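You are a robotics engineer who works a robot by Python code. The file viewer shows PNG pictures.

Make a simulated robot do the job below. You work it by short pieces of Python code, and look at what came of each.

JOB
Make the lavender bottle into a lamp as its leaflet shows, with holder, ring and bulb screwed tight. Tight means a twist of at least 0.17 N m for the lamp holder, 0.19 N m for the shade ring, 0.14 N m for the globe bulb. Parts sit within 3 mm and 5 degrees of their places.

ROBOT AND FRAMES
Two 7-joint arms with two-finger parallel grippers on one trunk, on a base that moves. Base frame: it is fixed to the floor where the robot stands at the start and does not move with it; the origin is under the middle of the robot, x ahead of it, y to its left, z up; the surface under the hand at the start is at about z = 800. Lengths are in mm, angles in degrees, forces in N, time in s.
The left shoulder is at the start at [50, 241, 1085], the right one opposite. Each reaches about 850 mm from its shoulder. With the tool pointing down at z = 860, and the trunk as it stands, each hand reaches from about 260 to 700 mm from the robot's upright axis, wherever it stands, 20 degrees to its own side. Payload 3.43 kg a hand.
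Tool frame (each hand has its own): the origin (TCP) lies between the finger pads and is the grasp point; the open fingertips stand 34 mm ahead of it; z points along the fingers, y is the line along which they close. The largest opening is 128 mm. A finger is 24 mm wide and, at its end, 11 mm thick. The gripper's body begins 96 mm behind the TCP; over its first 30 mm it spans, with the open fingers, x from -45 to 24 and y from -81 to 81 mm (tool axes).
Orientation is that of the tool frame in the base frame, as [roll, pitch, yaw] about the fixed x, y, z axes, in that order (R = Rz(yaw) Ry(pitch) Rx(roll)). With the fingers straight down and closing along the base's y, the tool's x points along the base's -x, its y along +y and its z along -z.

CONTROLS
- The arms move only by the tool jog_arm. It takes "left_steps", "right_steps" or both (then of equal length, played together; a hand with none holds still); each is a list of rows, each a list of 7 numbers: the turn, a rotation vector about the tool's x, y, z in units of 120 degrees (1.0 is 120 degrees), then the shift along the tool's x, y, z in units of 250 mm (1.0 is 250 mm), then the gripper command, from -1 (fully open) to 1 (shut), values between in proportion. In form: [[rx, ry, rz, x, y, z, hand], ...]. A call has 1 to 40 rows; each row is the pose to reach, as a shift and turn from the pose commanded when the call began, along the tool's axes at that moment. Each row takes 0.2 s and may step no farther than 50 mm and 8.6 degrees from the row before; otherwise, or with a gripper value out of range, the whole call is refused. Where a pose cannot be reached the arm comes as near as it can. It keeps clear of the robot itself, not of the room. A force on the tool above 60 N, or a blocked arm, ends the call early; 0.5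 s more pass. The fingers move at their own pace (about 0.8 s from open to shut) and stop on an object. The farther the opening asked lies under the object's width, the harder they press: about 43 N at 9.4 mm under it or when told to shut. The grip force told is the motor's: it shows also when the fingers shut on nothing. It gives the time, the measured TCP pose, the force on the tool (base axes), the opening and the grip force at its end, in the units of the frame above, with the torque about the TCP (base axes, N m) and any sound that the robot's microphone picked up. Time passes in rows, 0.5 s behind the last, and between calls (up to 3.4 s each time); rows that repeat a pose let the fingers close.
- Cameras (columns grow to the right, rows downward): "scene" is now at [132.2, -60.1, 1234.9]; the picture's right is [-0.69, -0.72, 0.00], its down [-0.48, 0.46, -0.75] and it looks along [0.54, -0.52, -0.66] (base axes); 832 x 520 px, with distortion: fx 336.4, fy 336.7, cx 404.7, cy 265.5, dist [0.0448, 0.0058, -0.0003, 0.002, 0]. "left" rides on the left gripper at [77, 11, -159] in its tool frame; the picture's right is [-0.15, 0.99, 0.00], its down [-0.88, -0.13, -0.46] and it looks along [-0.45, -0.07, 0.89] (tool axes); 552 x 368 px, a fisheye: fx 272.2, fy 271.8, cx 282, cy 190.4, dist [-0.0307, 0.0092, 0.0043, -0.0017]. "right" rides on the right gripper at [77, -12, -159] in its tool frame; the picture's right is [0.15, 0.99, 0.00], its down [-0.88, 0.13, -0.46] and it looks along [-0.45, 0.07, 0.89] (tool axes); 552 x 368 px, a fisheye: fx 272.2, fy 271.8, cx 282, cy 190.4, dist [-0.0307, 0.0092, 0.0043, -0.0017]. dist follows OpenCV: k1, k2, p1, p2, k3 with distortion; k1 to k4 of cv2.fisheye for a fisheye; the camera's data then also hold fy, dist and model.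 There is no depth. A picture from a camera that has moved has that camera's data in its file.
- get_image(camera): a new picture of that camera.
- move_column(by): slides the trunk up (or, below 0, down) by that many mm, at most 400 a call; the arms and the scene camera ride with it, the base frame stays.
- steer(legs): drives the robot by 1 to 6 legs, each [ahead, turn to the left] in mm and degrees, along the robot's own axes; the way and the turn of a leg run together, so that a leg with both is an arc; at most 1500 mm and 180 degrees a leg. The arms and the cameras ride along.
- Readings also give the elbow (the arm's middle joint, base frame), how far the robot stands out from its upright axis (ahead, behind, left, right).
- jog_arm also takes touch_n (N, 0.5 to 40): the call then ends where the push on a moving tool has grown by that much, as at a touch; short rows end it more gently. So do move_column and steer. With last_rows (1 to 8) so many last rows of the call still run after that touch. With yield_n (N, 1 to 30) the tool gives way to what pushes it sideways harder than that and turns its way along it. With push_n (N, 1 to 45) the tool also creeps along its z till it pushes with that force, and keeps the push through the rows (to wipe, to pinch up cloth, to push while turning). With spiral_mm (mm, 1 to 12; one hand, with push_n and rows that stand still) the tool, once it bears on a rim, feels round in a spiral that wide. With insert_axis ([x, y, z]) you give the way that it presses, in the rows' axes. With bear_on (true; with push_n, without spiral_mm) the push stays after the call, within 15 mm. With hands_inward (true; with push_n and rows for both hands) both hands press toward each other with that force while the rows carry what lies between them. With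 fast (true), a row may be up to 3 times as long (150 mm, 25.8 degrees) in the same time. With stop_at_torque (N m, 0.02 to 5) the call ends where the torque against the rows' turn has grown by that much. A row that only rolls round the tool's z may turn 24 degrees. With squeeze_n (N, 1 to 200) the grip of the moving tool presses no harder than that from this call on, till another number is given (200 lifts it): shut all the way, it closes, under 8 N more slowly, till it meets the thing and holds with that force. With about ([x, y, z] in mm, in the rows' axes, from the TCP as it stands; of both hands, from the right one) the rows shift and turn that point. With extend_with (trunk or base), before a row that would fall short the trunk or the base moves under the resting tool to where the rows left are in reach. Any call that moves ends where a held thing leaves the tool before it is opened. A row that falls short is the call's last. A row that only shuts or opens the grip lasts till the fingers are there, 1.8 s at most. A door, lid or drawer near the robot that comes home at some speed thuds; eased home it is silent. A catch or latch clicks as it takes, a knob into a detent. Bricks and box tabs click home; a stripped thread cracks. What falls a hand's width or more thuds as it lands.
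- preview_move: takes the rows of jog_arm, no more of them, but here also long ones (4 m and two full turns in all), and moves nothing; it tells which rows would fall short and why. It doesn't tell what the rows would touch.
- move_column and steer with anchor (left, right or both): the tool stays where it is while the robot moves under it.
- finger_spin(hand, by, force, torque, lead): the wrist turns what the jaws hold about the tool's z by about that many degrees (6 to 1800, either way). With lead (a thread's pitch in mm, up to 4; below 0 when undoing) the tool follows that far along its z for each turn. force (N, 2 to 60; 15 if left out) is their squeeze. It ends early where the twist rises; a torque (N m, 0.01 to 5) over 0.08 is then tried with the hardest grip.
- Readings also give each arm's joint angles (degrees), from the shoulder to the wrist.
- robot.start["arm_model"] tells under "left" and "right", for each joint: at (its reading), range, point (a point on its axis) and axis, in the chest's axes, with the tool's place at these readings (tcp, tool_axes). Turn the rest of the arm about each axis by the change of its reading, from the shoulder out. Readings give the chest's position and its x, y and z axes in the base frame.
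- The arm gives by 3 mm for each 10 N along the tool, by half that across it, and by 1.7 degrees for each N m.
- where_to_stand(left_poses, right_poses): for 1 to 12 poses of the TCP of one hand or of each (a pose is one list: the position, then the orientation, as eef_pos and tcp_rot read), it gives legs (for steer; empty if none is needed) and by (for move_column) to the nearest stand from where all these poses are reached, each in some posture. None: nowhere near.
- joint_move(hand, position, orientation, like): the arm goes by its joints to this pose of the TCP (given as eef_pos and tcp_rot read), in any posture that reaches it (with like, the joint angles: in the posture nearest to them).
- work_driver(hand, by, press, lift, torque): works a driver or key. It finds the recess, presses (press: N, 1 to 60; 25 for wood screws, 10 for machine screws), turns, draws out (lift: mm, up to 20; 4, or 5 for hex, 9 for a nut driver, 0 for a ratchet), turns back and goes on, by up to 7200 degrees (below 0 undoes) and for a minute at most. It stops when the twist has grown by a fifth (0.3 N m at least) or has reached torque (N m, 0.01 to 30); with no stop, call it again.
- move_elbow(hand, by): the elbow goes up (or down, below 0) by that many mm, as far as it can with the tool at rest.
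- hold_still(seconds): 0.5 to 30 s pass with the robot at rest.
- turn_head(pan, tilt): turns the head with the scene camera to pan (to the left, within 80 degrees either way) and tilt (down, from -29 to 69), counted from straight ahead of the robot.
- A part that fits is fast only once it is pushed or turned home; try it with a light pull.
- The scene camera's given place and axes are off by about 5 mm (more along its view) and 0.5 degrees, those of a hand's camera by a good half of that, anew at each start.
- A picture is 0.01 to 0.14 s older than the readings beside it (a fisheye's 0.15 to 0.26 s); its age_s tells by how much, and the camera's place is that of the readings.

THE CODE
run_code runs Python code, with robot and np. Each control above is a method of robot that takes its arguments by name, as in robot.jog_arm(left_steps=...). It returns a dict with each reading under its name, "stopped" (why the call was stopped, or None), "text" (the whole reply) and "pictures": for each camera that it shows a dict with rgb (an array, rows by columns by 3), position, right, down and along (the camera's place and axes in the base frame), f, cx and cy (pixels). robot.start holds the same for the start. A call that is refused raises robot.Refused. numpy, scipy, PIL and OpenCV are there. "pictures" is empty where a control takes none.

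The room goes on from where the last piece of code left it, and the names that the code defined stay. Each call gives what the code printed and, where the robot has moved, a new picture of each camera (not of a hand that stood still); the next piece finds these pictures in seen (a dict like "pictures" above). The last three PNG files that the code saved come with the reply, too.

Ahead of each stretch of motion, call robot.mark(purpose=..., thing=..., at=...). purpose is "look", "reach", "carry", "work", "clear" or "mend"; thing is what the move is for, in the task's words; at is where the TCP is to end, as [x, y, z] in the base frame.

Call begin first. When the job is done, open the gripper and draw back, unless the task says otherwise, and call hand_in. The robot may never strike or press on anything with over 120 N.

Request:
begin()

```text
The code runs in /workdir/runs/start0.
clock: 0.0
left_eef_pos: [371.7, -7.6, 1144.6]
left_tcp_rot: [180.0, 0.1, -180.0]
left_wrist_force: [0.4, 0.1, 0.5]
left_moment: [0.01, 0.03, -0.02]
left_finger_gap: 128.0
left_gripper_force: 0.1
left_joint angles: [123.2, 6.9, -76.6, 76.5, 120.4, -112.2, 79.8]
left_elbow: [306.4, 261.6, 1255.1]
right_eef_pos: [314.7, -397.0, 1120.2]
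right_tcp_rot: [179.9, 0.0, 180.0]
right_wrist_force: [-0.2, -0.6, 0.3]
right_moment: [0.02, -0.01, 0.0]
right_finger_gap: 127.6
right_gripper_force: 0.1
right_joint angles: [-0.3, 116.3, 33.6, 102.9, -54.1, 112.3, -151.6]
right_elbow: [65.2, -513.6, 1230.7]
trunk travel left (down, up): [-256.0, 145.0]
robot x, y, heading: [0.6, 0.0, 0.0]
stands out: [417.0, 280.0, 324.0, 585.0]
chest position: [0.5, 0.2, 1085.0]
chest axes: [[1.0, 0.0, 0.0], [0.0, 1.0, 0.0], [0.0, 0.0, 1.0]]
head pan, tilt: [-44.0, 41.7]
at 0 s; pictures: scene, right, left
```

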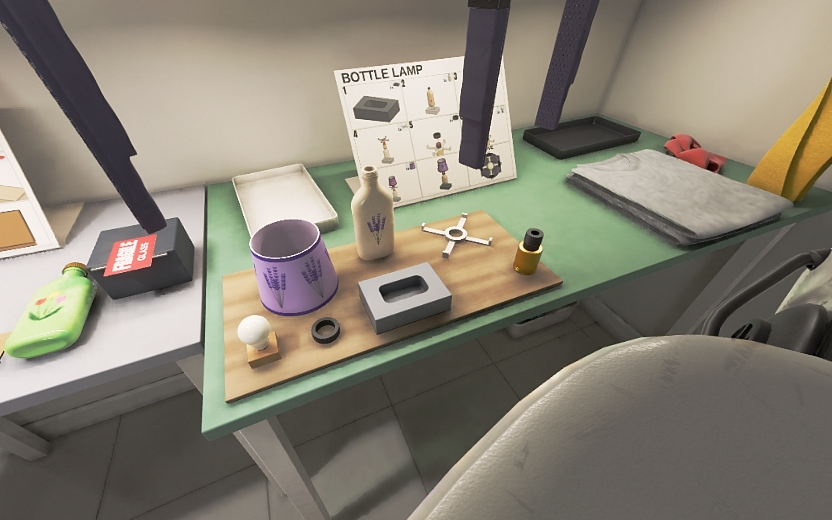

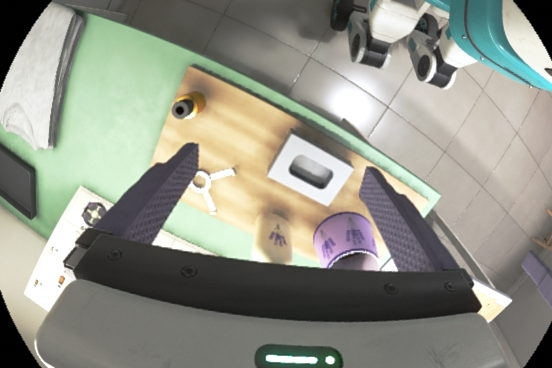

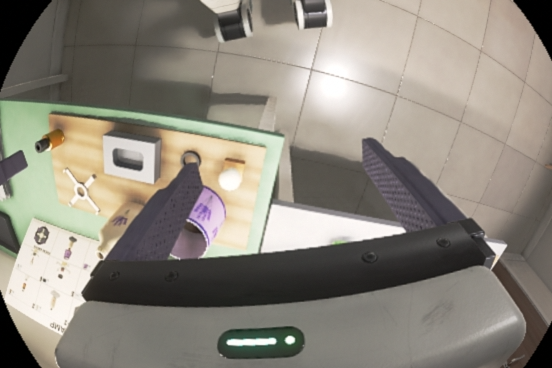

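```python
from PIL import Image
import cv2, json
S=robot.start
print(S.keys())
for k,v in S['pictures'].items():
    print(k,{a:(b if a!='rgb' else b.shape) for a,b in v.items()})
print(json.dumps(S['arm_model']))
def crop(p,box,s,name):
    im=Image.fromarray(p['rgb']).crop(box)
    im=im.resize((int(im.width*s),int(im.height*s)),Image.LANCZOS); im.save(name)
crop(S['pictures']['scene'],(325,45,525,215),6,'a.png')
crop(S['pictures']['scene'],(210,150,580,410),4,'b.png')
```

```text
dict_keys(['stopped', 'text', 'clock', 'left_eef_pos', 'left_tcp_rot', 'left_wrist_force', 'left_moment', 'left_finger_gap', 'left_gripper_force', 'left_joint angles', 'left_elbow', 'right_eef_pos', 'right_tcp_rot', 'right_wrist_force', 'right_moment', 'right_finger_gap', 'right_gripper_force', 'right_joint angles', 'right_elbow', 'trunk travel left (down, up)', 'robot x, y, heading', 'stands out', 'chest position', 'chest axes', 'head pan, tilt', 'pictures', 'arm_model'])
scene {'position': array([ 132.2,  -60.1, 1234.9]), 'right': array([-0.6945, -0.7195,  0.    ]), 'down': array([-0.4783,  0.4616, -0.7471]), 'along': array([ 0.5376, -0.5188, -0.6647]), 'f': 336.4, 'cx': 404.7, 'cy': 265.5, 'fy': 336.7, 'dist': array([ 0.0448,  0.0058, -0.0003,  0.002 ,  0.    ]), 'model': 'radial', 'age_s': 0.039, 'rgb': (520, 832, 3)}
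right {'position': array([ 240.1, -410.4, 1279.3]), 'right': array([-1.460e-01,  9.893e-01,  7.000e-04]), 'down': array([0.8806, 0.1296, 0.4559]), 'along': array([ 0.4509,  0.0672, -0.8901]), 'f': 272.2, 'cx': 282.0, 'cy': 190.4, 'fy': 271.8, 'dist': array([-0.0307,  0.0092,  0.0043, -0.0017]), 'model': 'fisheye', 'age_s': 0.252, 'rgb': (368, 552, 3)}
left {'position': array([ 295.1,    4.8, 1304.7]), 'right': array([1.462e-01, 9.892e-01, 7.000e-04]), 'down': array([ 0.8797, -0.1304,  0.4573]), 'along': array([ 0.4525, -0.0663, -0.8893]), 'f': 272.2, 'cx': 282.0, 'cy': 190.4, 'fy': 271.8, 'dist': array([-0.0307,  0.0092,  0.0043, -0.0017]), 'model': 'fisheye', 'age_s': 0.153, 'rgb': (368, 552, 3)}
{"left": {"at": [123.21, 6.85, -76.58, 76.55, 120.4, -112.18, 79.79], "range": [[-66.0, 170.0], [-23.0, 147.0], [-147.0, 147.0], [2.0, 144.0], [-164.0, 164.0], [-115.0, 115.0], [-172.0, 172.0]], "point": [[50.0, 176.7, 0.0], [50.0, 241.1, 0.0], [127.3, 252.2, 50.6], [306.9, 258.8, 173.7], [339.0, 178.1, 219.3], [372.4, -7.8, 296.3], [372.5, -7.8, 241.3]], "axis": [[0.0, -1.0, 0.0], [-0.5477, 0.0, 0.8367], [-0.8307, -0.1194, -0.5438], [0.5559, -0.2303, -0.7987], [-0.1641, 0.9115, -0.3771], [-0.9841, -0.1773, -0.0003], [-0.0003, -0.0004, 1.0]], "slides": [false, false, false, false, false, false, false], "tcp": [372.5, -7.7, 60.3], "tool_axes": [[-1.0, 0.0, -0.0003], [0.0, 1.0, 0.0004], [0.0003, 0.0004, -1.0]]}, "right": {"at": [-0.3, 116.32, 33.58, 102.93, -54.11, 112.3, -151.6], "range": [[-66.0, 170.0], [-23.0, 147.0], [-147.0, 147.0], [2.0, 144.0], [-164.0, 164.0], [-115.0, 115.0], [-172.0, 172.0]], "point": [[50.0, -176.8, 0.0], [50.0, -241.2, 0.0], [50.2, -324.5, 41.2], [67.4, -514.1, 147.3], [149.4, -488.3, 194.6], [315.4, -398.6, 272.0], [315.4, -398.6, 217.0]], "axis": [[0.0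, -1.0, 0.0], [-1.0, 0.0, 0.0052], [0.0023, -0.8963, 0.4434], [-0.5491, 0.3694, 0.7497], [0.814, 0.4396, 0.3797], [-0.4753, 0.8798, 0.0002], [0.0001, 0.0003, -1.0]], "slides": [false, false, false, false, false, false, false], "tcp": [315.4, -398.5, 36.0], "tool_axes": [[-1.0, 0.0005, -0.0001], [0.0005, 1.0, 0.0003], [0.0001, 0.0003, -1.0]]}}
at 0 s; pictures: a.png, b.png
```

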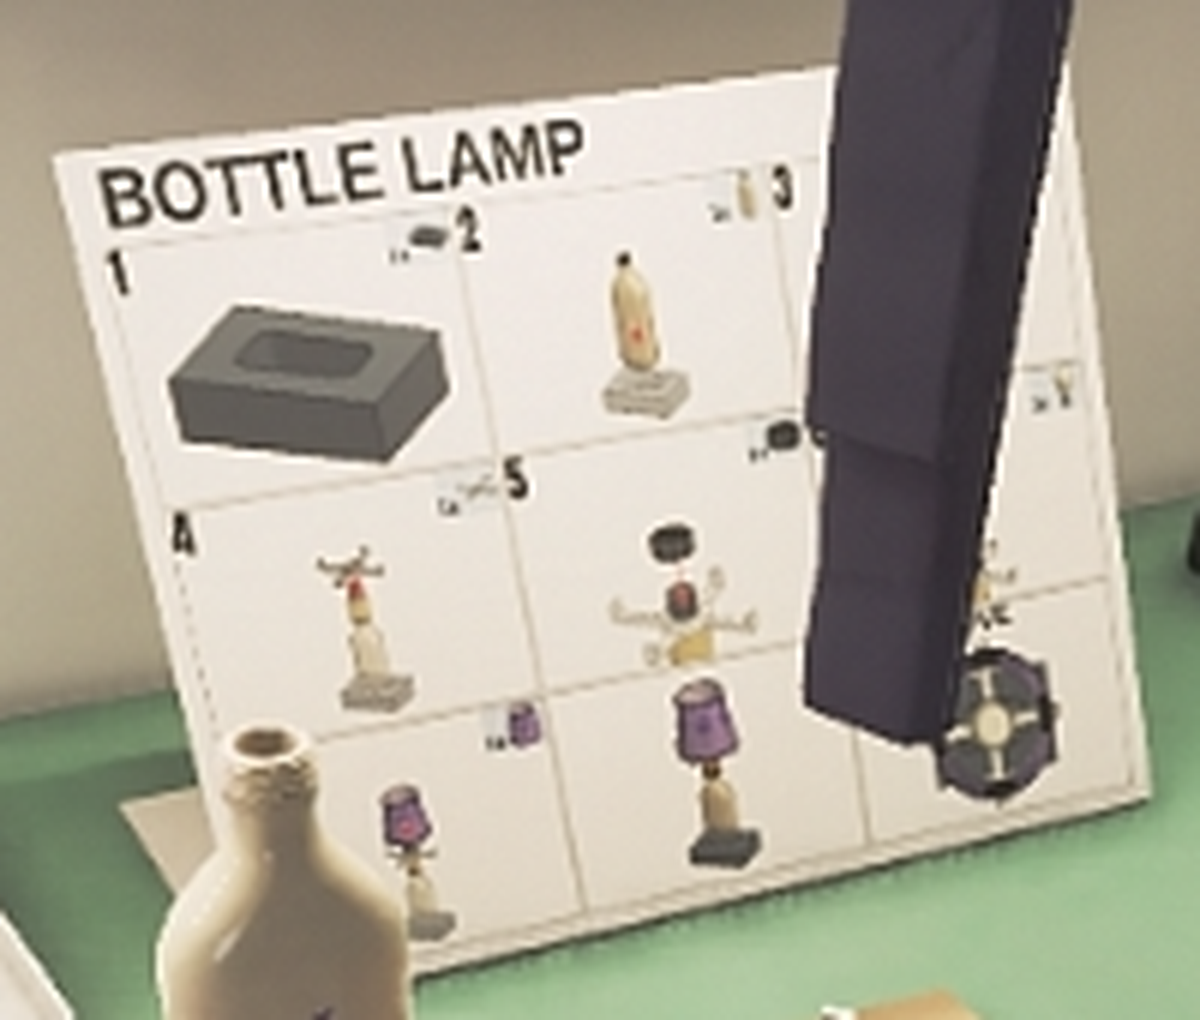

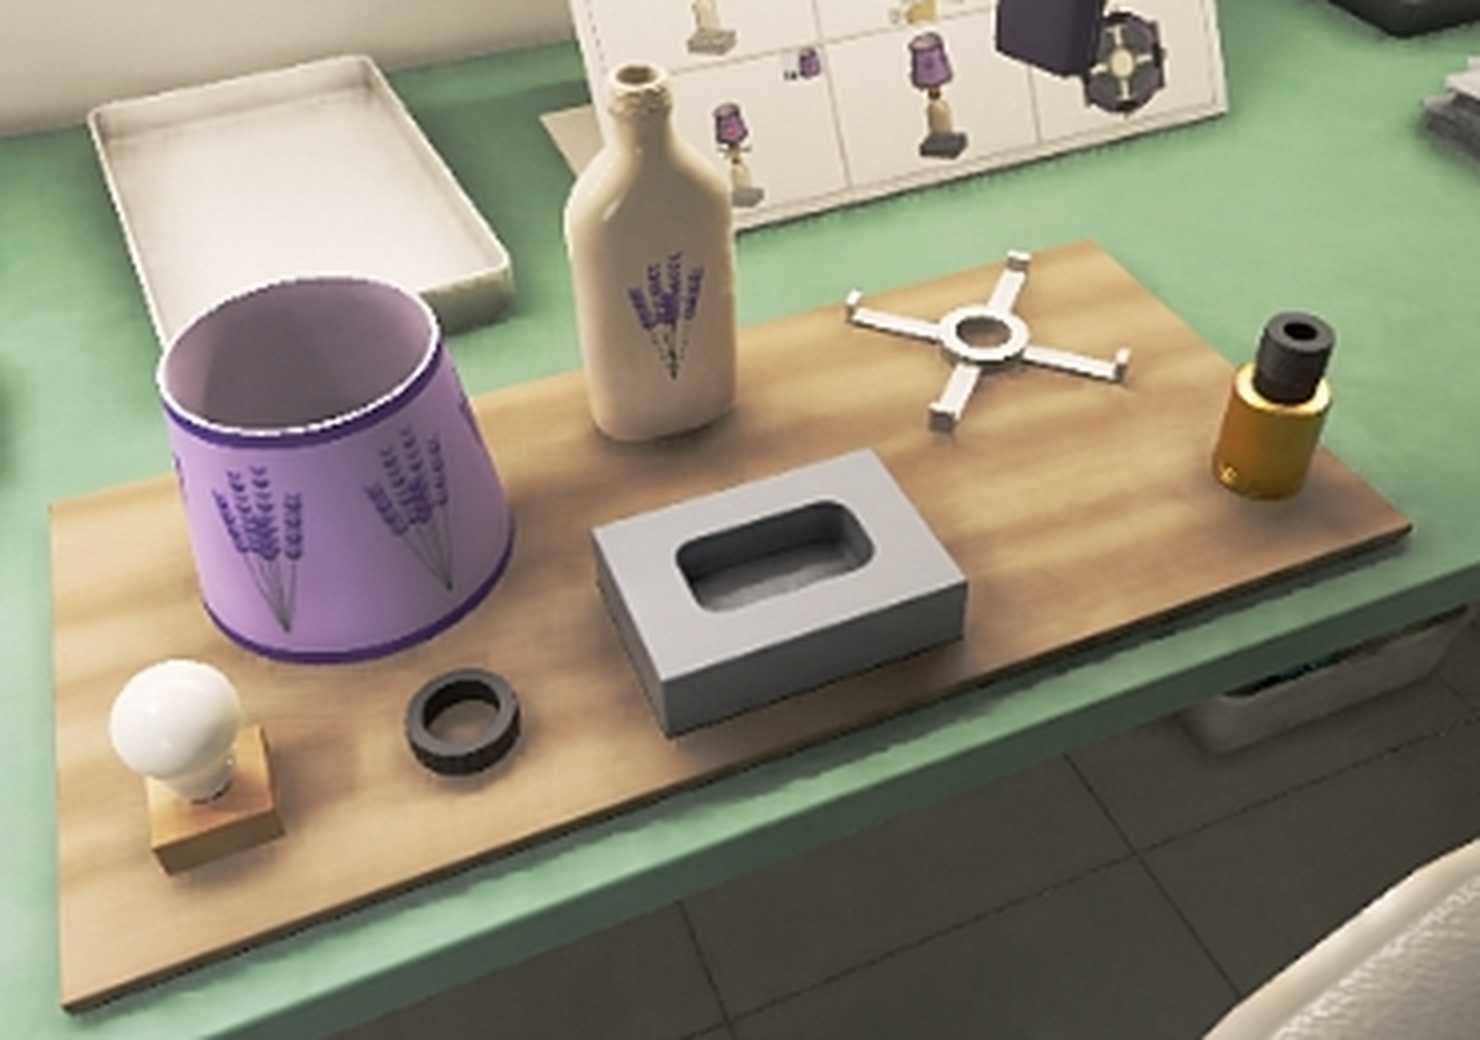

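```python
from scipy.spatial.transform import Rotation as Rot
from scipy.optimize import least_squares
def Kof(p): return np.array([[p['f'],0,p['cx']],[0,p['fy'],p['cy']],[0,0,1.]])
def Rof(p): return np.array([p['right'],p['down'],p['along']]).T
def ray(p,uv):
    uv=np.array(uv,float).reshape(-1,1,2)
    if p['model']=='fisheye': n=cv2.fisheye.undistortPoints(uv,Kof(p),np.array(p['dist']))
    else: n=cv2.undistortPoints(uv,Kof(p),np.array(p['dist']))
    n=n.reshape(-1,2); d=np.c_[n,np.ones(len(n))]@Rof(p).T
    return (d/np.linalg.norm(d,axis=1)[:,None]).squeeze()
def proj(p,X):
    X=np.array(X,float).reshape(-1,3); c=(X-p['position'])@Rof(p)
    if p['model']=='fisheye':
        r=np.hypot(c[:,0],c[:,1]); th=np.arctan2(r,c[:,2]); k=p['dist']
        td=th*(1+k[0]*th**2+k[1]*th**4+k[2]*th**6+k[3]*th**8)
        s=td/np.maximum(r,1e-9)
        return np.c_[p['f']*c[:,0]*s+p['cx'],p['fy']*c[:,1]*s+p['cy']].squeeze()
    u,_=cv2.projectPoints(c.reshape(-1,1,3),np.zeros(3),np.zeros(3),Kof(p),np.array(p['dist']))
    return u.reshape(-1,2).squeeze()
def onz(p,uv,z):
    d=np.atleast_2d(ray(p,uv)); t=(z-p['position'][2])/d[:,2]
    return (p['position']+d*t[:,None]).squeeze()
def tri(obs):
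    A=np.zeros((3,3));b=np.zeros(3)
    for p,uv in obs:
        d=ray(p,uv);M=np.eye(3)-np.outer(d,d);A+=M;b+=M@p['position']
    X=np.linalg.solve(A,b)
    return X,[np.round(proj(p,X)-uv,1) for p,uv in obs]
np.set_printoptions(precision=2,suppress=True,linewidth=160)
def avg(cam,n=6):
    ps=[]
    for i in range(n):
        r=robot.get_image(camera=cam); ps.append(r['pictures'][cam])
    p=dict(ps[-1]); p['rgb']=np.clip(np.mean([q['rgb'].astype(float) for q in ps],0)+.5,0,255).astype(np.uint8)
    return p
P0={k:S['pictures'][k] for k in S['pictures']}
crop(P0['right'],(140,50,450,280),5,'a.png')
crop(P0['left'],(0,90,290,330),5,'b.png')
crop(P0['left'],(0,205,120,335),9,'c.png')
```

```text
at 0 s; pictures: a.png, b.png, c.png
```

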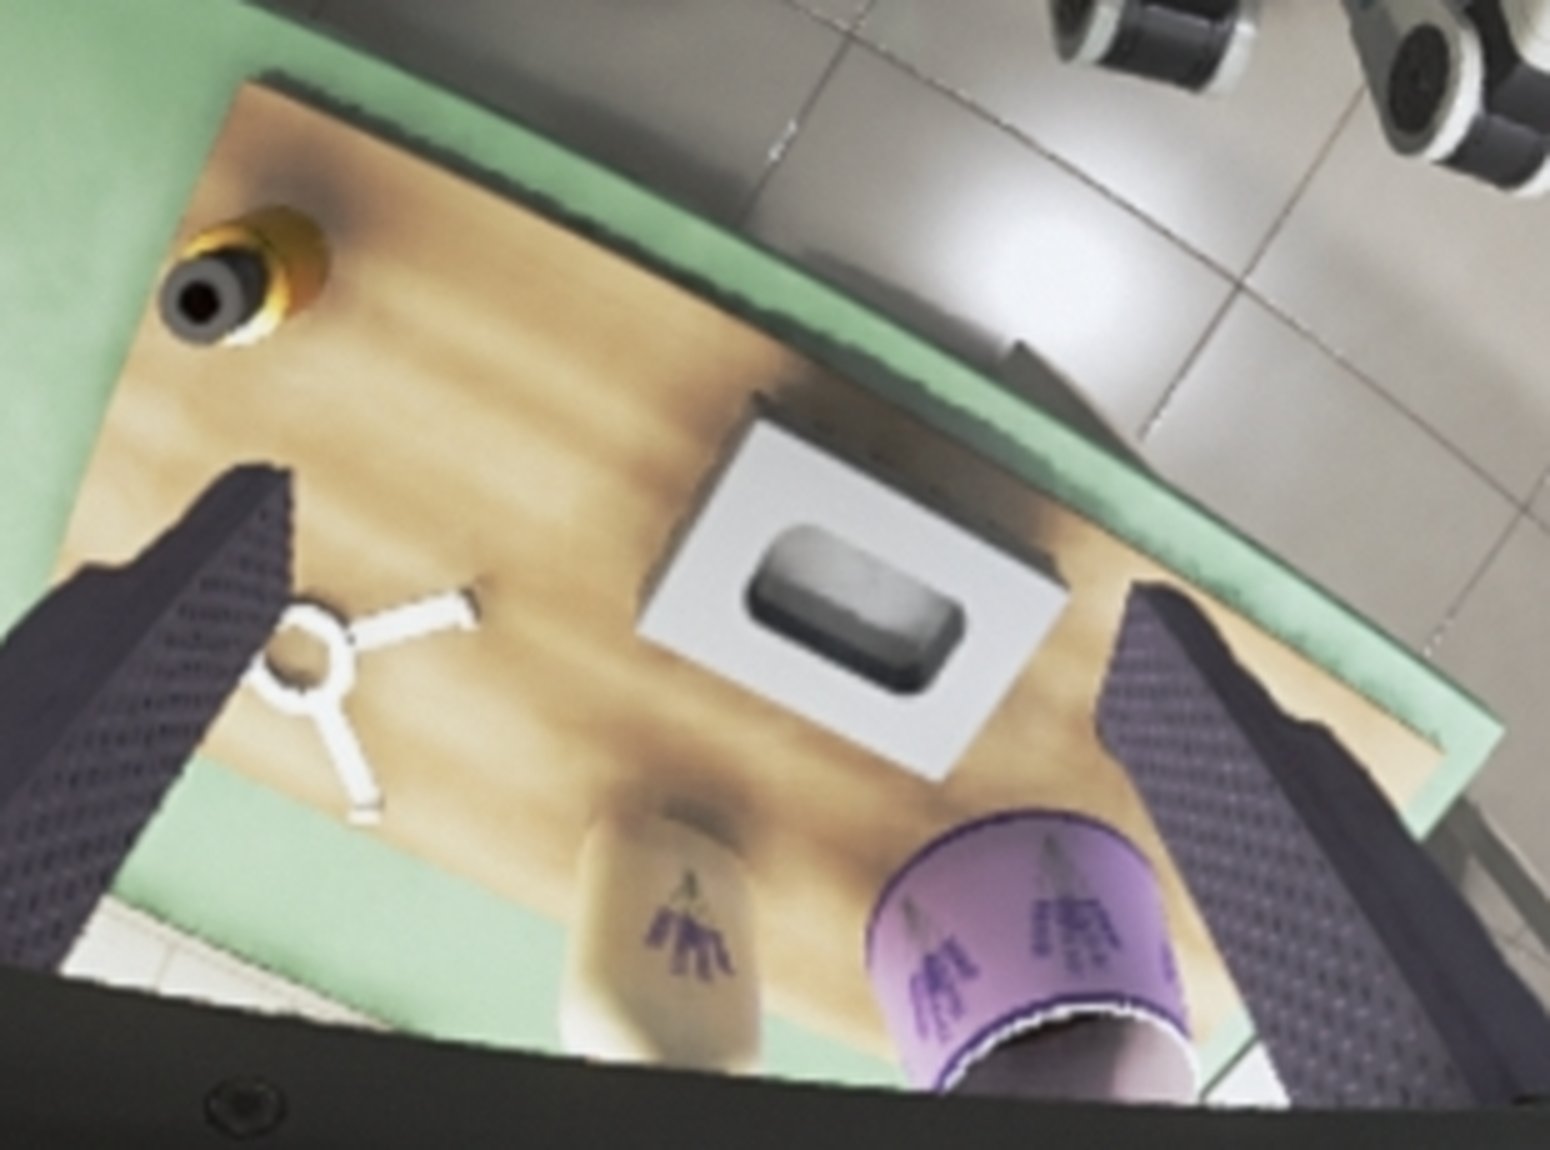

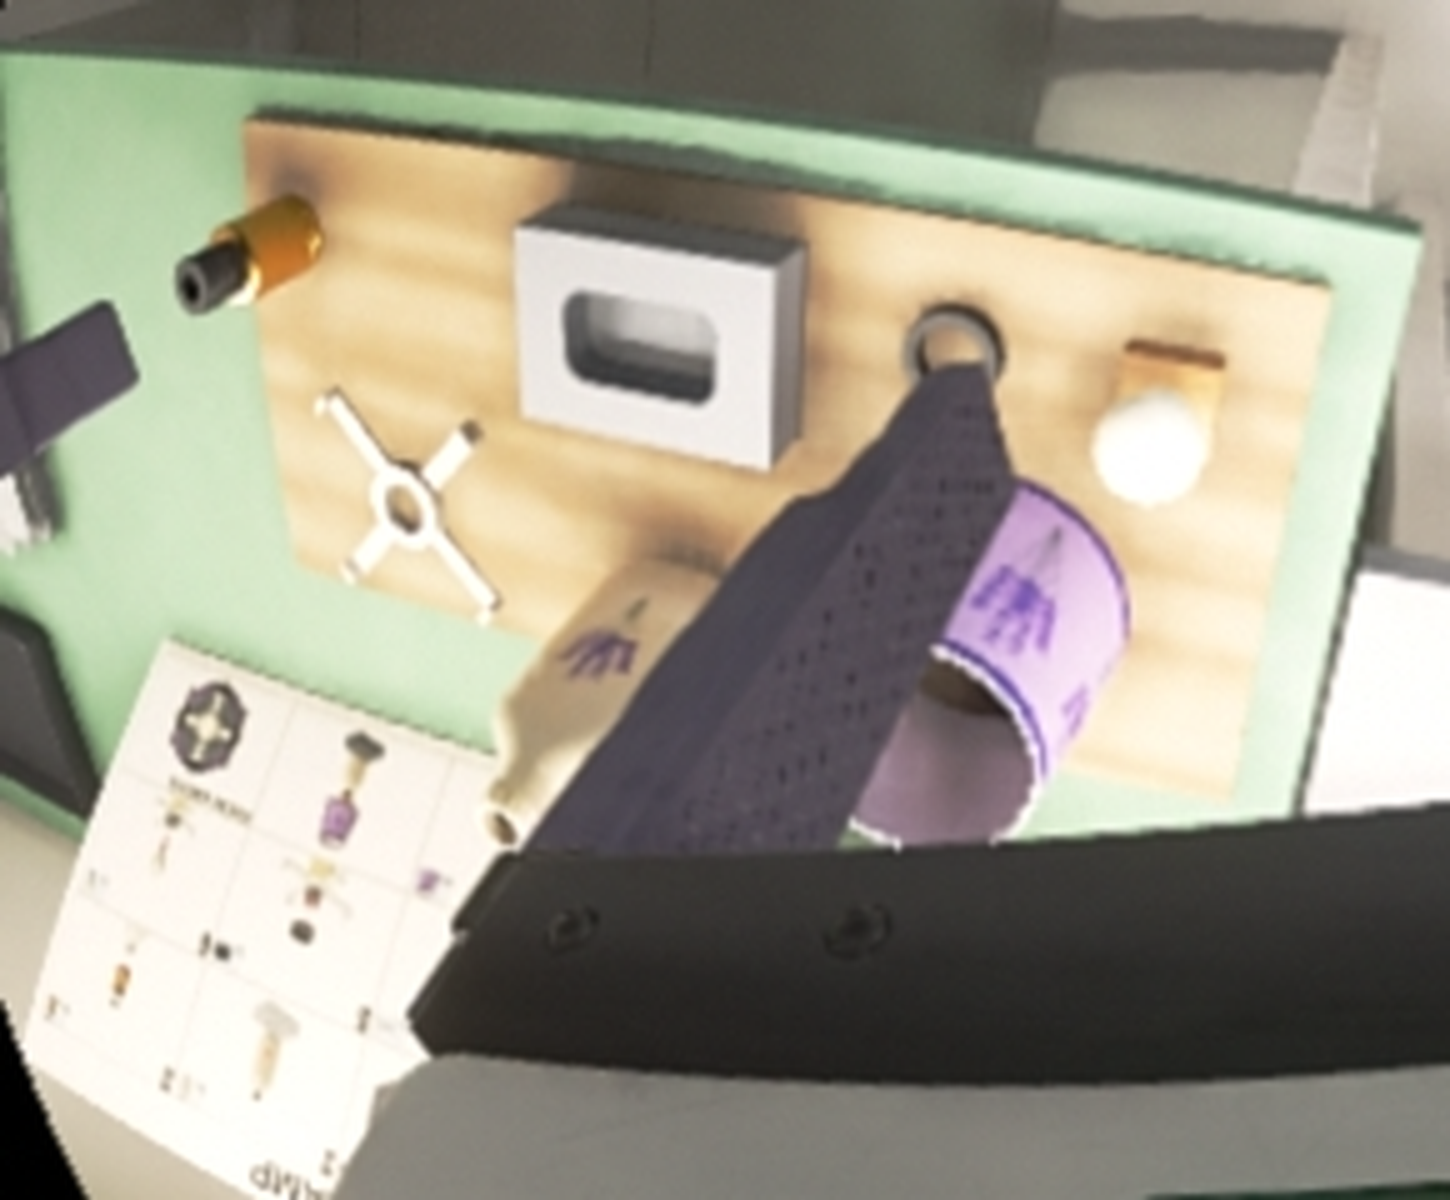

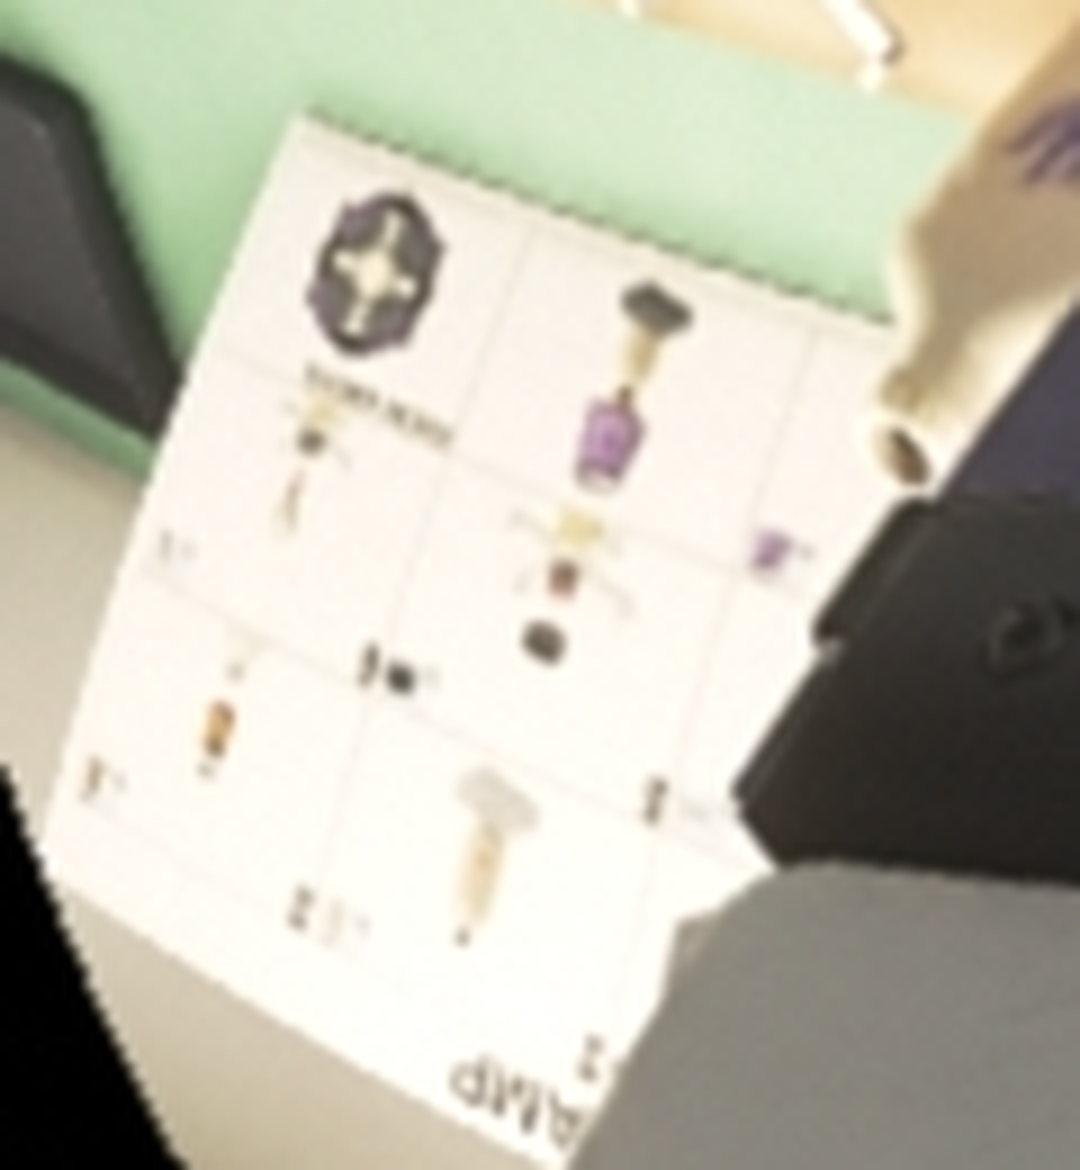

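```python
def un(o,s): return lambda x,y: np.array([o[0]+x/s-.5,o[1]+y/s-.5])
sc=un((210,150),4); rc=un((140,50),5); lc=un((0,90),5)
ps,pr,pl=P0['scene'],P0['right'],P0['left']
F={'A':[(ps,sc(592,528)),(pr,rc(940,782)),(pl,lc(771,470))],
'B':[(ps,sc(868,447)),(pr,rc(637,630)),(pl,lc(522,415))],
'C':[(ps,sc(967,579)),(pr,rc(762,418)),(pl,lc(515,226))],
'D':[(ps,sc(662,682)),(pr,rc(1070,595)),(pl,lc(776,266))],
'holder':[(ps,sc(1299,331)),(pr,rc(200,299)),(pl,lc(190,287))],
'mouth':[(ps,sc(634,74)),(pl,lc(499,825))],
'spider':[(ps,sc(983,331)),(pr,rc(298,660)),(pl,lc(403,508))],
'bFR':[(ps,sc(1411,526)),(pr,rc(247,80)),(pl,lc(245,122))],
'bFL':[(ps,sc(62,1005)),(pr,rc(1446,757)),(pl,lc(1333,288))],
'bBL':[(ps,sc(48,506)),(pl,lc(1232,797))],
'bBR':[(ps,sc(1089,239)),(pl,lc(297,563))],
'bulb':[(ps,sc(175,721)),(pl,lc(1150,447))],
'ring':[(ps,sc(461,711)),(pl,lc(951,357))],
}
for k,o in F.items():
    X,e=tri(o); print(k,X,e)
    if len(o)==3: print('    hand only',tri(o[1:]))
```

```text
A [ 479.42 -287.08  839.74] [array([ 1. , -1.5]), array([ 0.5, -1.6]), array([1.2, 0.9])]
    hand only (array([ 478.22, -288.16,  843.23]), [array([ 0.4, -1.2]), array([-0. ,  1.2])])
B [ 432.9  -407.27  841.48] [array([ 1.1, -1.4]), array([ 0.7, -1.8]), array([1.2, 1.1])]
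    hand only (array([ 431.62, -407.54,  845.47]), [array([ 0.5, -1.6]), array([-0. ,  1.3])])
C [ 350.91 -376.44  840.23] [array([ 0.4, -1.3]), array([ 0.4, -1.9]), array([1. , 0.9])]
    hand only (array([ 350.72, -376.52,  843.51]), [array([ 0.5, -1.5]), array([0.1, 1.3])])
D [ 397.22 -255.98  837.68] [array([ 1.1, -1.7]), array([ 0.7, -2. ]), array([1.4, 1.3])]
    hand only (array([ 396.55, -257.31,  841.11]), [array([ 0.6, -1.7]), array([0. , 1.7])])
holder [ 320.54 -553.71  888.11] [array([ 0.1, -0.8]), array([ 0.5, -2.4]), array([0.6, 1.2])]
    hand only (array([ 320.48, -552.6 ,  890.58]), [array([ 0.6, -2.1]), array([0.1, 1.5])])
mouth [ 532.84 -367.56  996.92] [array([ 0.6, -1.3]), array([ 1. , -0.5])]
spider [ 472.24 -535.99  819.59] [array([ 0.2, -1.2]), array([ 0.5, -2.2]), array([0.7, 1.1])]
    hand only (array([ 471.13, -534.71,  823.79]), [array([ 0.5, -1.7]), array([-0. ,  1.4])])
bFR [ 255.39 -573.73  803.24] [array([-1.4, -1. ]), array([-0. , -2.4]), array([0.4, 0.5])]
    hand only (array([ 256.82, -571.41,  806.83]), [array([ 0.4, -1.6]), array([0.1, 1.2])])
bFL [454.05 -45.5  805.43] [array([ 2.4, -3.4]), array([ 0.5, -1.7]), array([2. , 0.8])]
    hand only (array([453.18, -48.98, 810.26]), [array([ 0.4, -1.2]), array([-0. ,  1.5])])
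bBL [ 682.42 -134.41  814.96] [array([ 1.2, -1.5]), array([ 1.2, -0.7])]
bBR [ 488.52 -650.77  816.13] [array([ 0.3, -0.5]), array([ 0.4, -0.2])]
bulb [ 479.16 -113.7   867.9 ] [array([ 1.7, -2.4]), array([ 1.8, -1. ])]
ring [ 446.67 -197.08  826.83] [array([ 0.9, -1.5]), array([ 1.2, -0.6])]
at 0 s; pictures: none, as the robot has not moved
```

```python
import time
crop(ps,(410,200,560,290),10,'a.png')
crop(ps,(225,295,355,380),11,'b.png')
crop(ps,(340,155,410,270),10,'c.png')
```

```text
at 0 s; pictures: a.png, b.png, c.png
```

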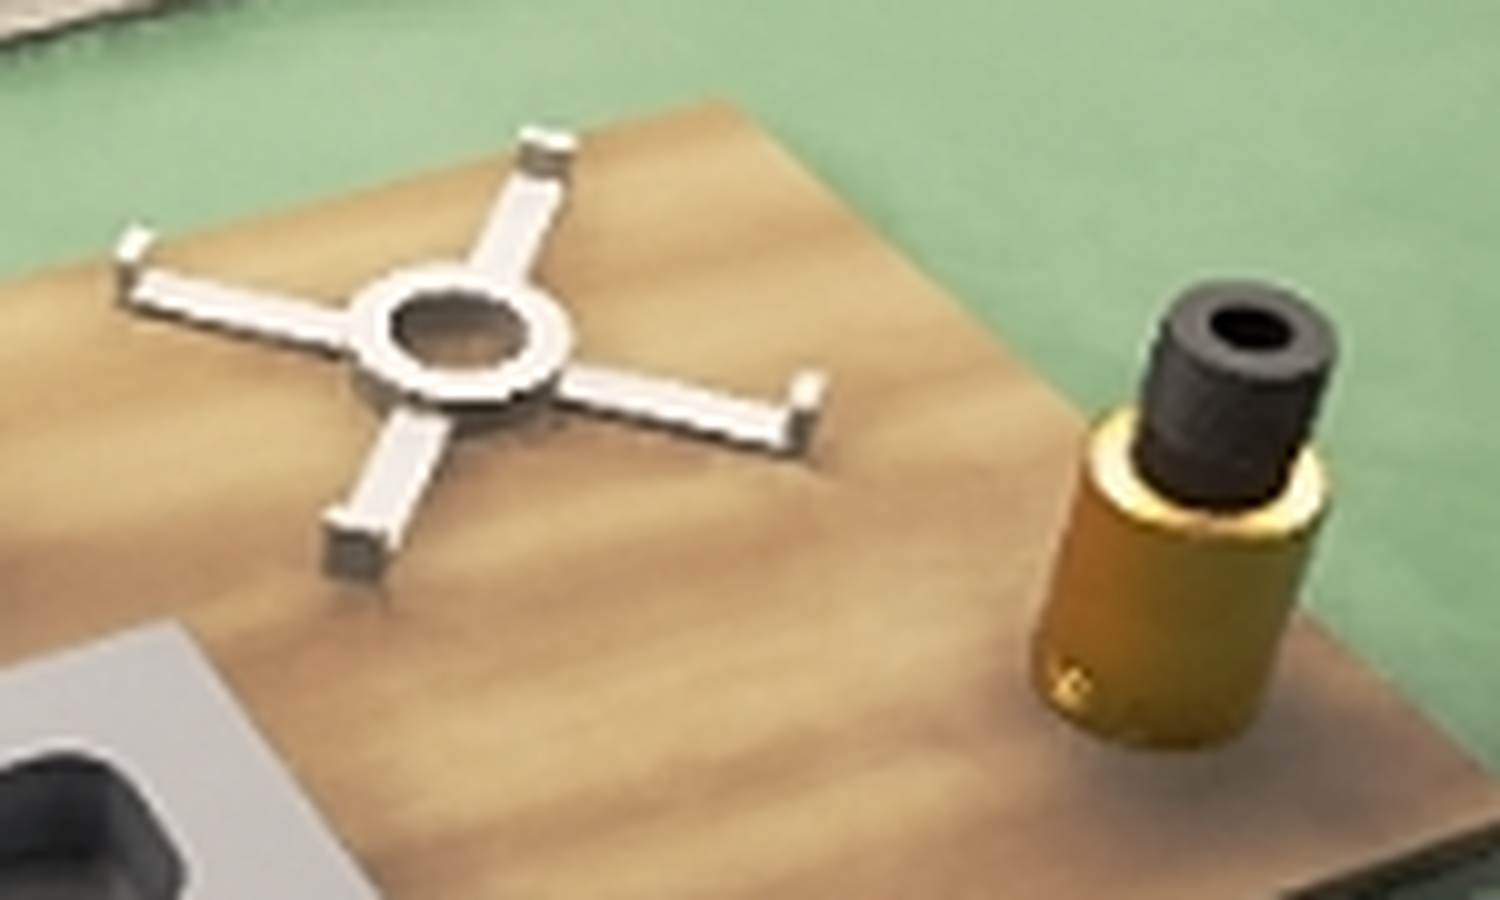

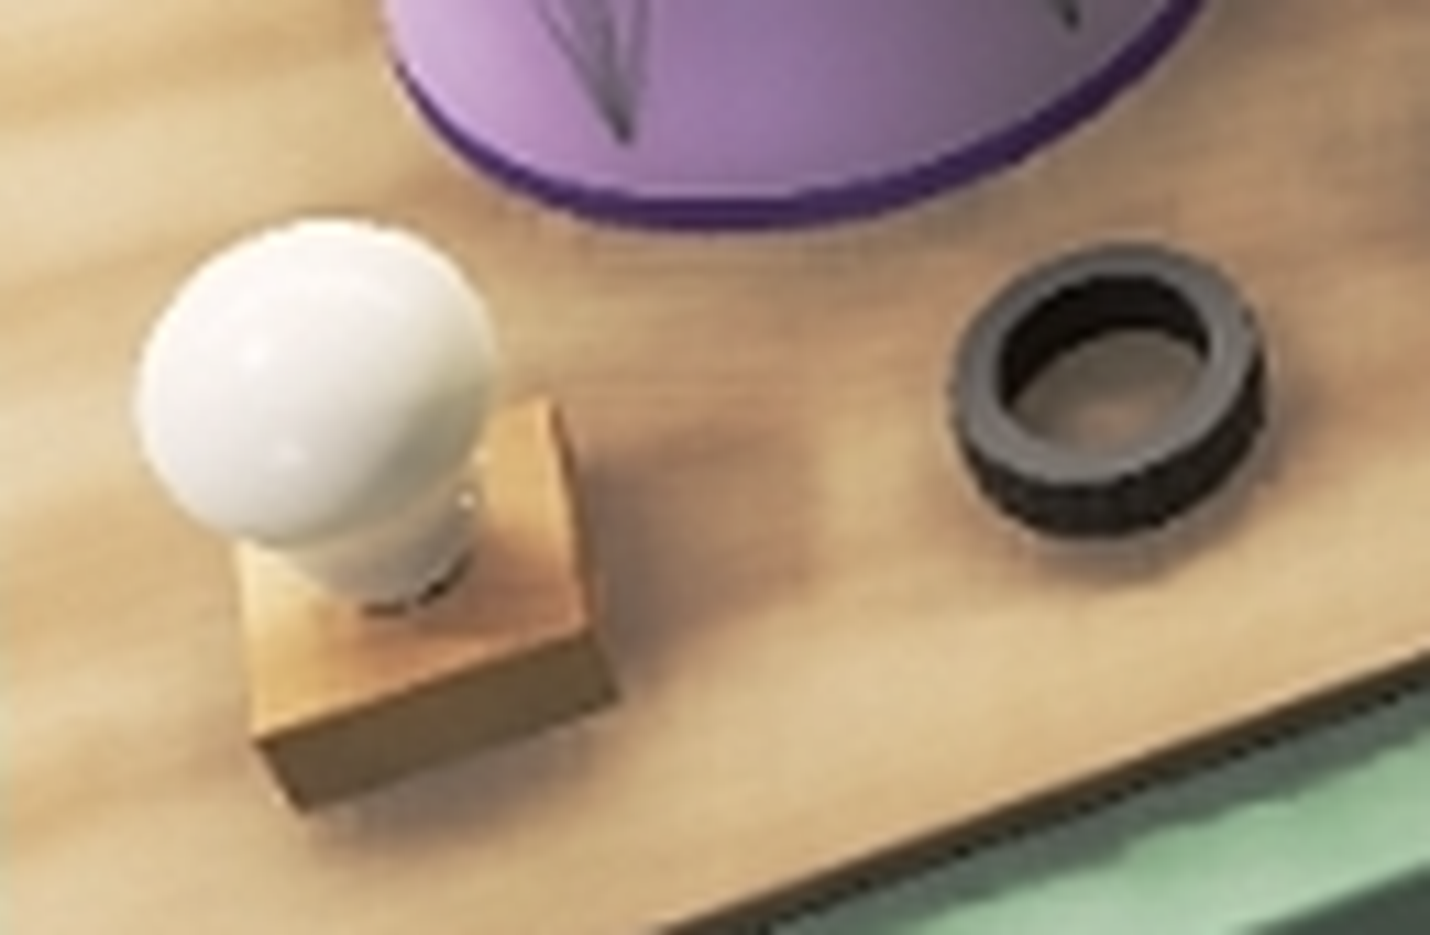

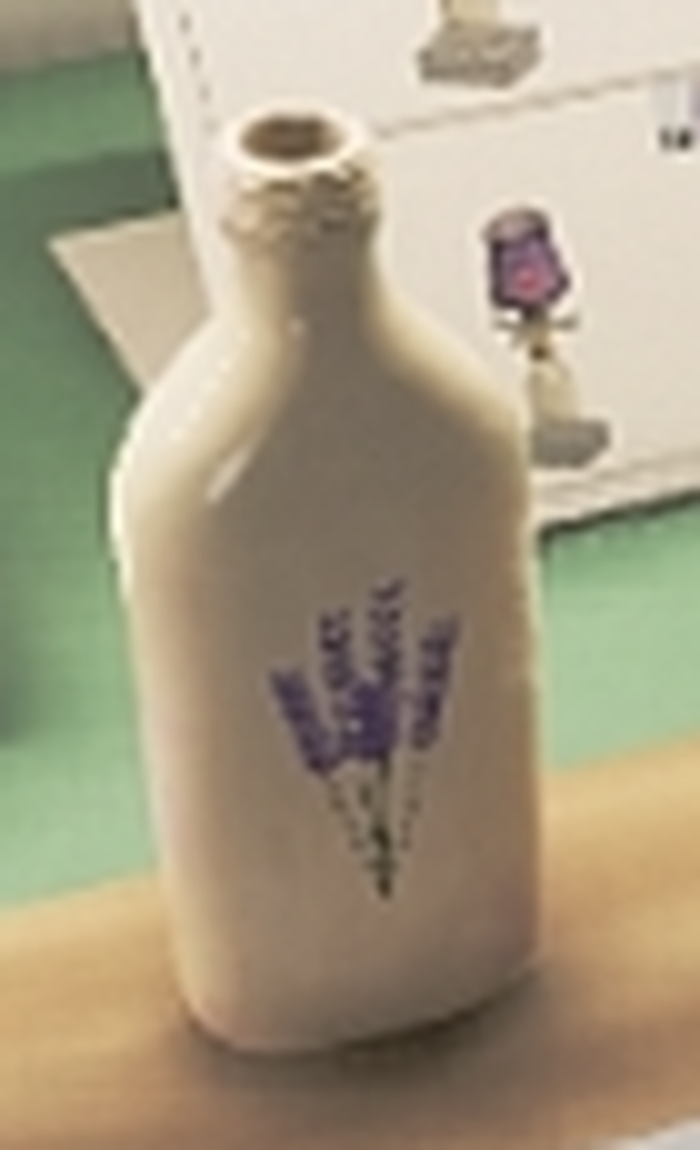

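```python
from scipy.ndimage import map_coordinates, gaussian_filter
from PIL import ImageDraw
M={};PRI={}
def par(n,v,s=None):
    M[n]=float(v)
    PRI[n]=(float(v),s if s else 50.)
for c,(a,t) in {'scene':(.5,5),'right':(.3,3),'left':(.3,3)}.items():
    for i in range(3): par(f'{c}.r{i}',0,a); par(f'{c}.t{i}',0,t)
V={}
def addview(n,p,cam,rd=None,sa=.04,st=.3):
    V[n]=dict(p=p,cam=cam,rd=rd,img=np.stack([gaussian_filter(p['rgb'][...,i].astype(float),.5) for i in range(3)],-1),curves=[],mask=None)
    for i in range(3): par(f'{n}.r{i}',0,sa); par(f'{n}.t{i}',0,st)
def corr(p,c,m=None,n=None):
    m=m or M
    r=np.array([m[f'{c}.r{i}']+(m[f'{n}.r{i}'] if n else 0) for i in range(3)]); t=np.array([m[f'{c}.t{i}']+(m[f'{n}.t{i}'] if n else 0) for i in range(3)])
    R=Rof(p); U,_,W=np.linalg.svd(R); R=U@W
    q=dict(p); q['position']=p['position']+R@t; R2=R@Rot.from_rotvec(np.radians(r)).as_matrix()
    q['right'],q['down'],q['along']=R2.T
    return q
def cam(n,m=None): return corr(V[n]['p'],V[n]['cam'],m,n)
def rz(a): a=np.radians(a); return np.array([[np.cos(a),-np.sin(a),0],[np.sin(a),np.cos(a),0],[0,0,1]])
def g(m,x): return m[x] if isinstance(x,str) else (x(m) if callable(x) else x)
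# curves: f(m,campos,t in 0..1)->Nx3
def circ(o,R,z,a0=0,a1=360):
    # angles counted from the direction towards the camera
    def f(m,cp,t):
        c=np.array([m[o+'.x'],m[o+'.y']]); b=np.arctan2(cp[1]-c[1],cp[0]-c[0]); a=b+np.radians(a0+(a1-a0)*t)
        return np.c_[c[0]+g(m,R)*np.cos(a),c[1]+g(m,R)*np.sin(a),np.full(len(t),g(m,z))]
    return f
def sil(o,R,z0,z1,side):
    def f(m,cp,t):
        c=np.array([m[o+'.x'],m[o+'.y']]); d=cp[:2]-c; r=g(m,R); a=np.arctan2(d[1],d[0])+side*np.arccos(min(r/np.hypot(*d),1))
        return np.c_[np.full(len(t),c[0]+r*np.cos(a)),np.full(len(t),c[1]+r*np.sin(a)),g(m,z0)+(g(m,z1)-g(m,z0))*t]
    return f
def sph(o,R,z,a0=0,a1=360):
    def f(m,cp,t):
        c=np.array([m[o+'.x'],m[o+'.y'],g(m,z)]); d=cp-c; D=np.linalg.norm(d); d=d/D; r=g(m,R)
        u=np.array([0,0,1.])-d[2]*d; u/=np.linalg.norm(u); v=np.cross(d,u); a=np.radians(a0+(a1-a0)*t)
        return c+d*r*r/D+r*np.sqrt(1-r*r/D/D)*(np.outer(np.cos(a),u)+np.outer(np.sin(a),v))
    return f
def seg(o,fa,fb):
    def f(m,cp,t):
        a=np.array(fa(m));b=np.array(fb(m)); return (a+np.outer(.04+.92*t,b-a))@rz(m[o+'.a']).T+[m[o+'.x'],m[o+'.y'],0]
    return f
def rect(o,W,L,z):
    cs=[(-1,-1),(1,-1),(1,1),(-1,1)]   # sides: right(-y), back(+x), left(+y), front(-x)
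    return [seg(o,(lambda m,c=cs[i]:(c[0]*g(m,W)/2,c[1]*g(m,L)/2,g(m,z))),(lambda m,c=cs[(i+1)%4]:(c[0]*g(m,W)/2,c[1]*g(m,L)/2,g(m,z)))) for i in range(4)]
def rrect(o,W,L,r,z,t0=0,t1=1):
    def f(m,cp,t):
        t=(t0+(t1-t0)*t)%1; w,l,rr=g(m,W)/2-g(m,r),g(m,L)/2-g(m,r),g(m,r)
        kn=[0,.12,.21,.29,.38,.62,.71,.79,.88,1]
        cx=np.interp(t,kn,[w,w,w,-w,-w,-w,-w,w,w,w]); cy=np.interp(t,kn,[0,l,l,l,l,-l,-l,-l,-l,0]); a=np.radians(np.interp(t,kn,[0,0,90,90,180,180,270,270,360,360]))
        return np.c_[cx+rr*np.cos(a),cy+rr*np.sin(a),np.full(len(t),g(m,z))]@rz(m[o+'.a']).T+[m[o+'.x'],m[o+'.y'],0]
    return f
def addc(n,f,N=20,tag='',w=1.):
    for ff in (f if isinstance(f,list) else [f]): V[n]['curves'].append(dict(f=ff,t=(np.arange(N)+.5)/N,tag=tag,w=w))
def setmask(n,polys):
    im=Image.new('L',V[n]['p']['rgb'].shape[1::-1],0); d=ImageDraw.Draw(im)
    for P in polys: d.polygon([tuple(x) for x in P],fill=1)
    V[n]['mask']=cv2.dilate(np.array(im),np.ones((5,5),np.uint8))
def measure(n,w=2.5,tags=None,thr=6):
    v=V[n]; p=cam(n); H,W=v['img'].shape[:2]
    for c in v['curves']:
        if tags and c['tag'] not in tags: continue
        u=np.atleast_2d(proj(p,c['f'](M,p['position'],c['t']))); u2=np.atleast_2d(proj(p,c['f'](M,p['position'],c['t']+1e-3)))
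        T=u2-u; T/=np.linalg.norm(T,axis=1)[:,None]+1e-12; Nn=np.c_[-T[:,1],T[:,0]]
        s=np.arange(-w-.5,w+.51,.125); Q=u[:,None]+s[None,:,None]*Nn[:,None]
        I=np.stack([map_coordinates(v['img'][...,i],[Q[...,1],Q[...,0]],order=3,mode='nearest',prefilter=False) for i in range(3)],-1)
        G=np.linalg.norm(I[:,8:]-I[:,:-8],axis=2); sm=s[4:-4]; k=G.argmax(1)
        ok=(k>0)&(k<len(sm)-1)&(G.max(1)>thr)&(u[:,0]>3)&(u[:,0]<W-4)&(u[:,1]>3)&(u[:,1]<H-4)
        if v['mask'] is not None: ok&=v['mask'][np.clip(u[:,1].round().astype(int),0,H-1),np.clip(u[:,0].round().astype(int),0,W-1)]==0
        c['q']=(u+sm[k][:,None]*Nn)[ok]; c['n']=Nn[ok]; c['tt']=c['t'][ok]
PTS=[]  # (view, f(m)->xyz, uv, sigma, tag)
def resid(m,views,tags=None):
    out=[]
    for n in views:
        p=cam(n,m); cs=[c for c in V[n]['curves'] if len(c.get('tt',[])) and (not tags or c['tag'] in tags)]
        if cs:
            u=np.atleast_2d(proj(p,np.vstack([c['f'](m,p['position'],c['tt']) for c in cs])))
            e=((u-np.vstack([c['q'] for c in cs]))*np.vstack([c['n'] for c in cs])).sum(1)/.4
            e=np.sign(e)*np.sqrt(np.log1p(e*e))
            out.append(e*np.concatenate([np.full(len(c['tt']),c['w']) for c in cs])*.5)
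        for (vn,f,uv,s,tg) in PTS:
            if vn==n and (not tags or tg in tags): out.append((proj(p,f(m))-uv)/s)
    return np.concatenate(out)
def fit(pre,views,tags=None,ws=(3,2,1.5),show=True):
    names=[k for k in M if any(k==q or k.startswith(q+'.') for q in pre)]
    for w in ws:
        if w:
            for n in views: measure(n,w,tags)
        def F(x):
            m=dict(M); m.update(zip(names,x))
            return np.r_[resid(m,views,tags),[(m[k]-PRI[k][0])/PRI[k][1] for k in names]]
        x0=np.array([M[k] for k in names])
        def J(x):
            f0=F(x); return np.array([(F(x+1e-3*np.eye(len(x))[i])-f0)/1e-3 for i in range(len(x))]).T
        r=least_squares(F,x0,jac=J,max_nfev=15); M.update(zip(names,map(float,r.x)))
    sd=np.sqrt(np.diag(np.linalg.inv(r.jac.T@r.jac)))
    if show: print('cost',round(r.cost,1),'n',len(r.fun),'|',', '.join(f'{k}={M[k]:.2f}±{s:.2f}' for k,s in zip(names,sd) if k.split('.')[0] not in V))
def overlay(n,box,s,name,extra=None,tags=None):
    v=V[n];p=cam(n); im=Image.fromarray(v['p']['rgb']).crop(box); im=im.resize((int(im.width*s),int(im.height*s)),Image.BICUBIC); d=ImageDraw.Draw(im)
    T=lambda u:[tuple(x) for x in (np.atleast_2d(u)+.5-box[:2])*s]
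    for c in v['curves']:
        if tags and c['tag'] not in tags: continue
        d.line(T(proj(p,c['f'](M,p['position'],np.linspace(0,1,80)))),fill=(255,0,0))
        if len(c.get('q',[])):
            for x,y in T(c['q']): d.ellipse((x-1.5,y-1.5,x+1.5,y+1.5),fill=(0,80,255))
    for f in extra or []:
        d.line(T(proj(p,f(M,p['position'],np.linspace(0,1,80)) if callable(f) else f)),fill=(0,200,0))
    im.save(name)
for k,v in {'foot.x':415,'foot.y':-332,'foot.a':-20.8,'foot.W':88,'foot.L':129,'foot.z':841,'foot.w':40,'foot.l':76,'foot.r':12,
 'board.x':470,'board.y':-352,'board.a':-20.6,'board.W':246,'board.L':560,'board.z':807,
 'hold.x':320.5,'hold.y':-553,'hold.R1':20,'hold.h1':53,'hold.R2':14,'hold.h2':82,'hold.r':7,
 'spi.x':472,'spi.y':-536,'spi.Ro':23,'spi.Ri':14.5,'spi.h':10,
 'ring.x':448,'ring.y':-198,'ring.Ro':20,'ring.Ri':14,'ring.h':14,
 'bulb.x':480,'bulb.y':-114,'bulb.z':864,'bulb.R':22.5}.items(): par(k,v)
Z=lambda k:(lambda m:m['board.z']+m[k])
addview('s0',ps,'scene');addview('r0',pr,'right');addview('l0',pl,'left')
vn={id(ps):'s0',id(pr):'r0',id(pl):'l0'}
def corner(o,sx,sy): return lambda m: rz(m[o+'.a'])@[sx*m[o+'.W']/2,sy*m[o+'.L']/2,m[o+'.z']]+[m[o+'.x'],m[o+'.y'],0]
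par('bot.x',533);par('bot.y',-368);par('bot.h',188)
fs={'A':corner('foot',1,1),'B':corner('foot',1,-1),'C':corner('foot',-1,-1),'D':corner('foot',-1,1),'bFR':corner('board',-1,-1),'bFL':corner('board',-1,1),'bBL':corner('board',1,1),'bBR':corner('board',1,-1),
'holder':lambda m:[m['hold.x'],m['hold.y'],m['board.z']+m['hold.h2']],'mouth':lambda m:[m['bot.x'],m['bot.y'],m['board.z']+m['bot.h']],'spider':lambda m:[m['spi.x'],m['spi.y'],m['board.z']+m['spi.h']],'bulb':lambda m:[m['bulb.x'],m['bulb.y'],m['bulb.z']],'ring':lambda m:[m['ring.x'],m['ring.y'],m['board.z']+m['ring.h']]}
for k,o in F.items():
    for p,uv in o: PTS.append((vn[id(p)],fs[k],uv,.6,'pt'))
ALL=['scene','right','left','foot','board','hold','spi','ring','bulb','bot']
fit(ALL,['s0','r0','l0'],ws=(0,))
print(onz(cam('s0'),[sc(200,600),sc(330,665),sc(515,530)],M['board.z']))
```

```text
cost 6.8 n 125 | scene.r0=0.00±0.25, scene.t0=3.63±2.80, scene.r1=-0.21±0.23, scene.t1=-2.05±3.21, scene.r2=0.21±0.18, scene.t2=5.46±2.41, right.r0=0.23±0.25, right.t0=1.06±2.86, right.r1=-0.01±0.25, right.t1=-1.71±2.44, right.r2=0.07±0.22, right.t2=-0.78±2.33, left.r0=-0.01±0.23, left.t0=1.78±2.70, left.r1=0.14±0.21, left.t1=1.44±2.41, left.r2=-0.08±0.19, left.t2=-0.23±2.31, foot.x=414.95±3.13, foot.y=-331.74±2.92, foot.a=-20.70±0.32, foot.W=88.39±1.21, foot.L=128.87±1.52, foot.z=839.73±5.49, foot.w=40.00±50.00, foot.l=76.00±50.00, foot.r=12.00±50.00, board.x=475.17±3.89, board.y=-354.62±3.42, board.a=-20.72±0.22, board.W=257.92±3.30, board.L=561.89±6.55, board.z=805.39±6.32, hold.x=320.89±2.86, hold.y=-553.94±5.06, hold.R1=20.00±50.00, hold.h1=53.00±50.00, hold.R2=14.00±50.00, hold.h2=81.40±2.56, hold.r=7.00±50.00, spi.x=473.17±4.18, spi.y=-536.82±5.20, spi.Ro=23.00±50.00, spi.Ri=14.50±50.00, spi.h=11.98±2.65, ring.x=452.09±4.04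, ring.y=-200.66±2.85, ring.Ro=20.00±50.00, ring.Ri=14.00±50.00, ring.h=14.84±4.02, bulb.x=485.57±4.25, bulb.y=-116.17±2.59, bulb.z=860.98±6.18, bulb.R=22.50±50.00, bot.x=542.28±4.93, bot.y=-377.02±4.49, bot.h=184.13±3.61
[[ 591.68 -159.72  805.39]
 [ 520.85 -180.8   805.39]
 [ 532.78 -280.95  805.39]]
at 0 s; pictures: none, as the robot has not moved
```

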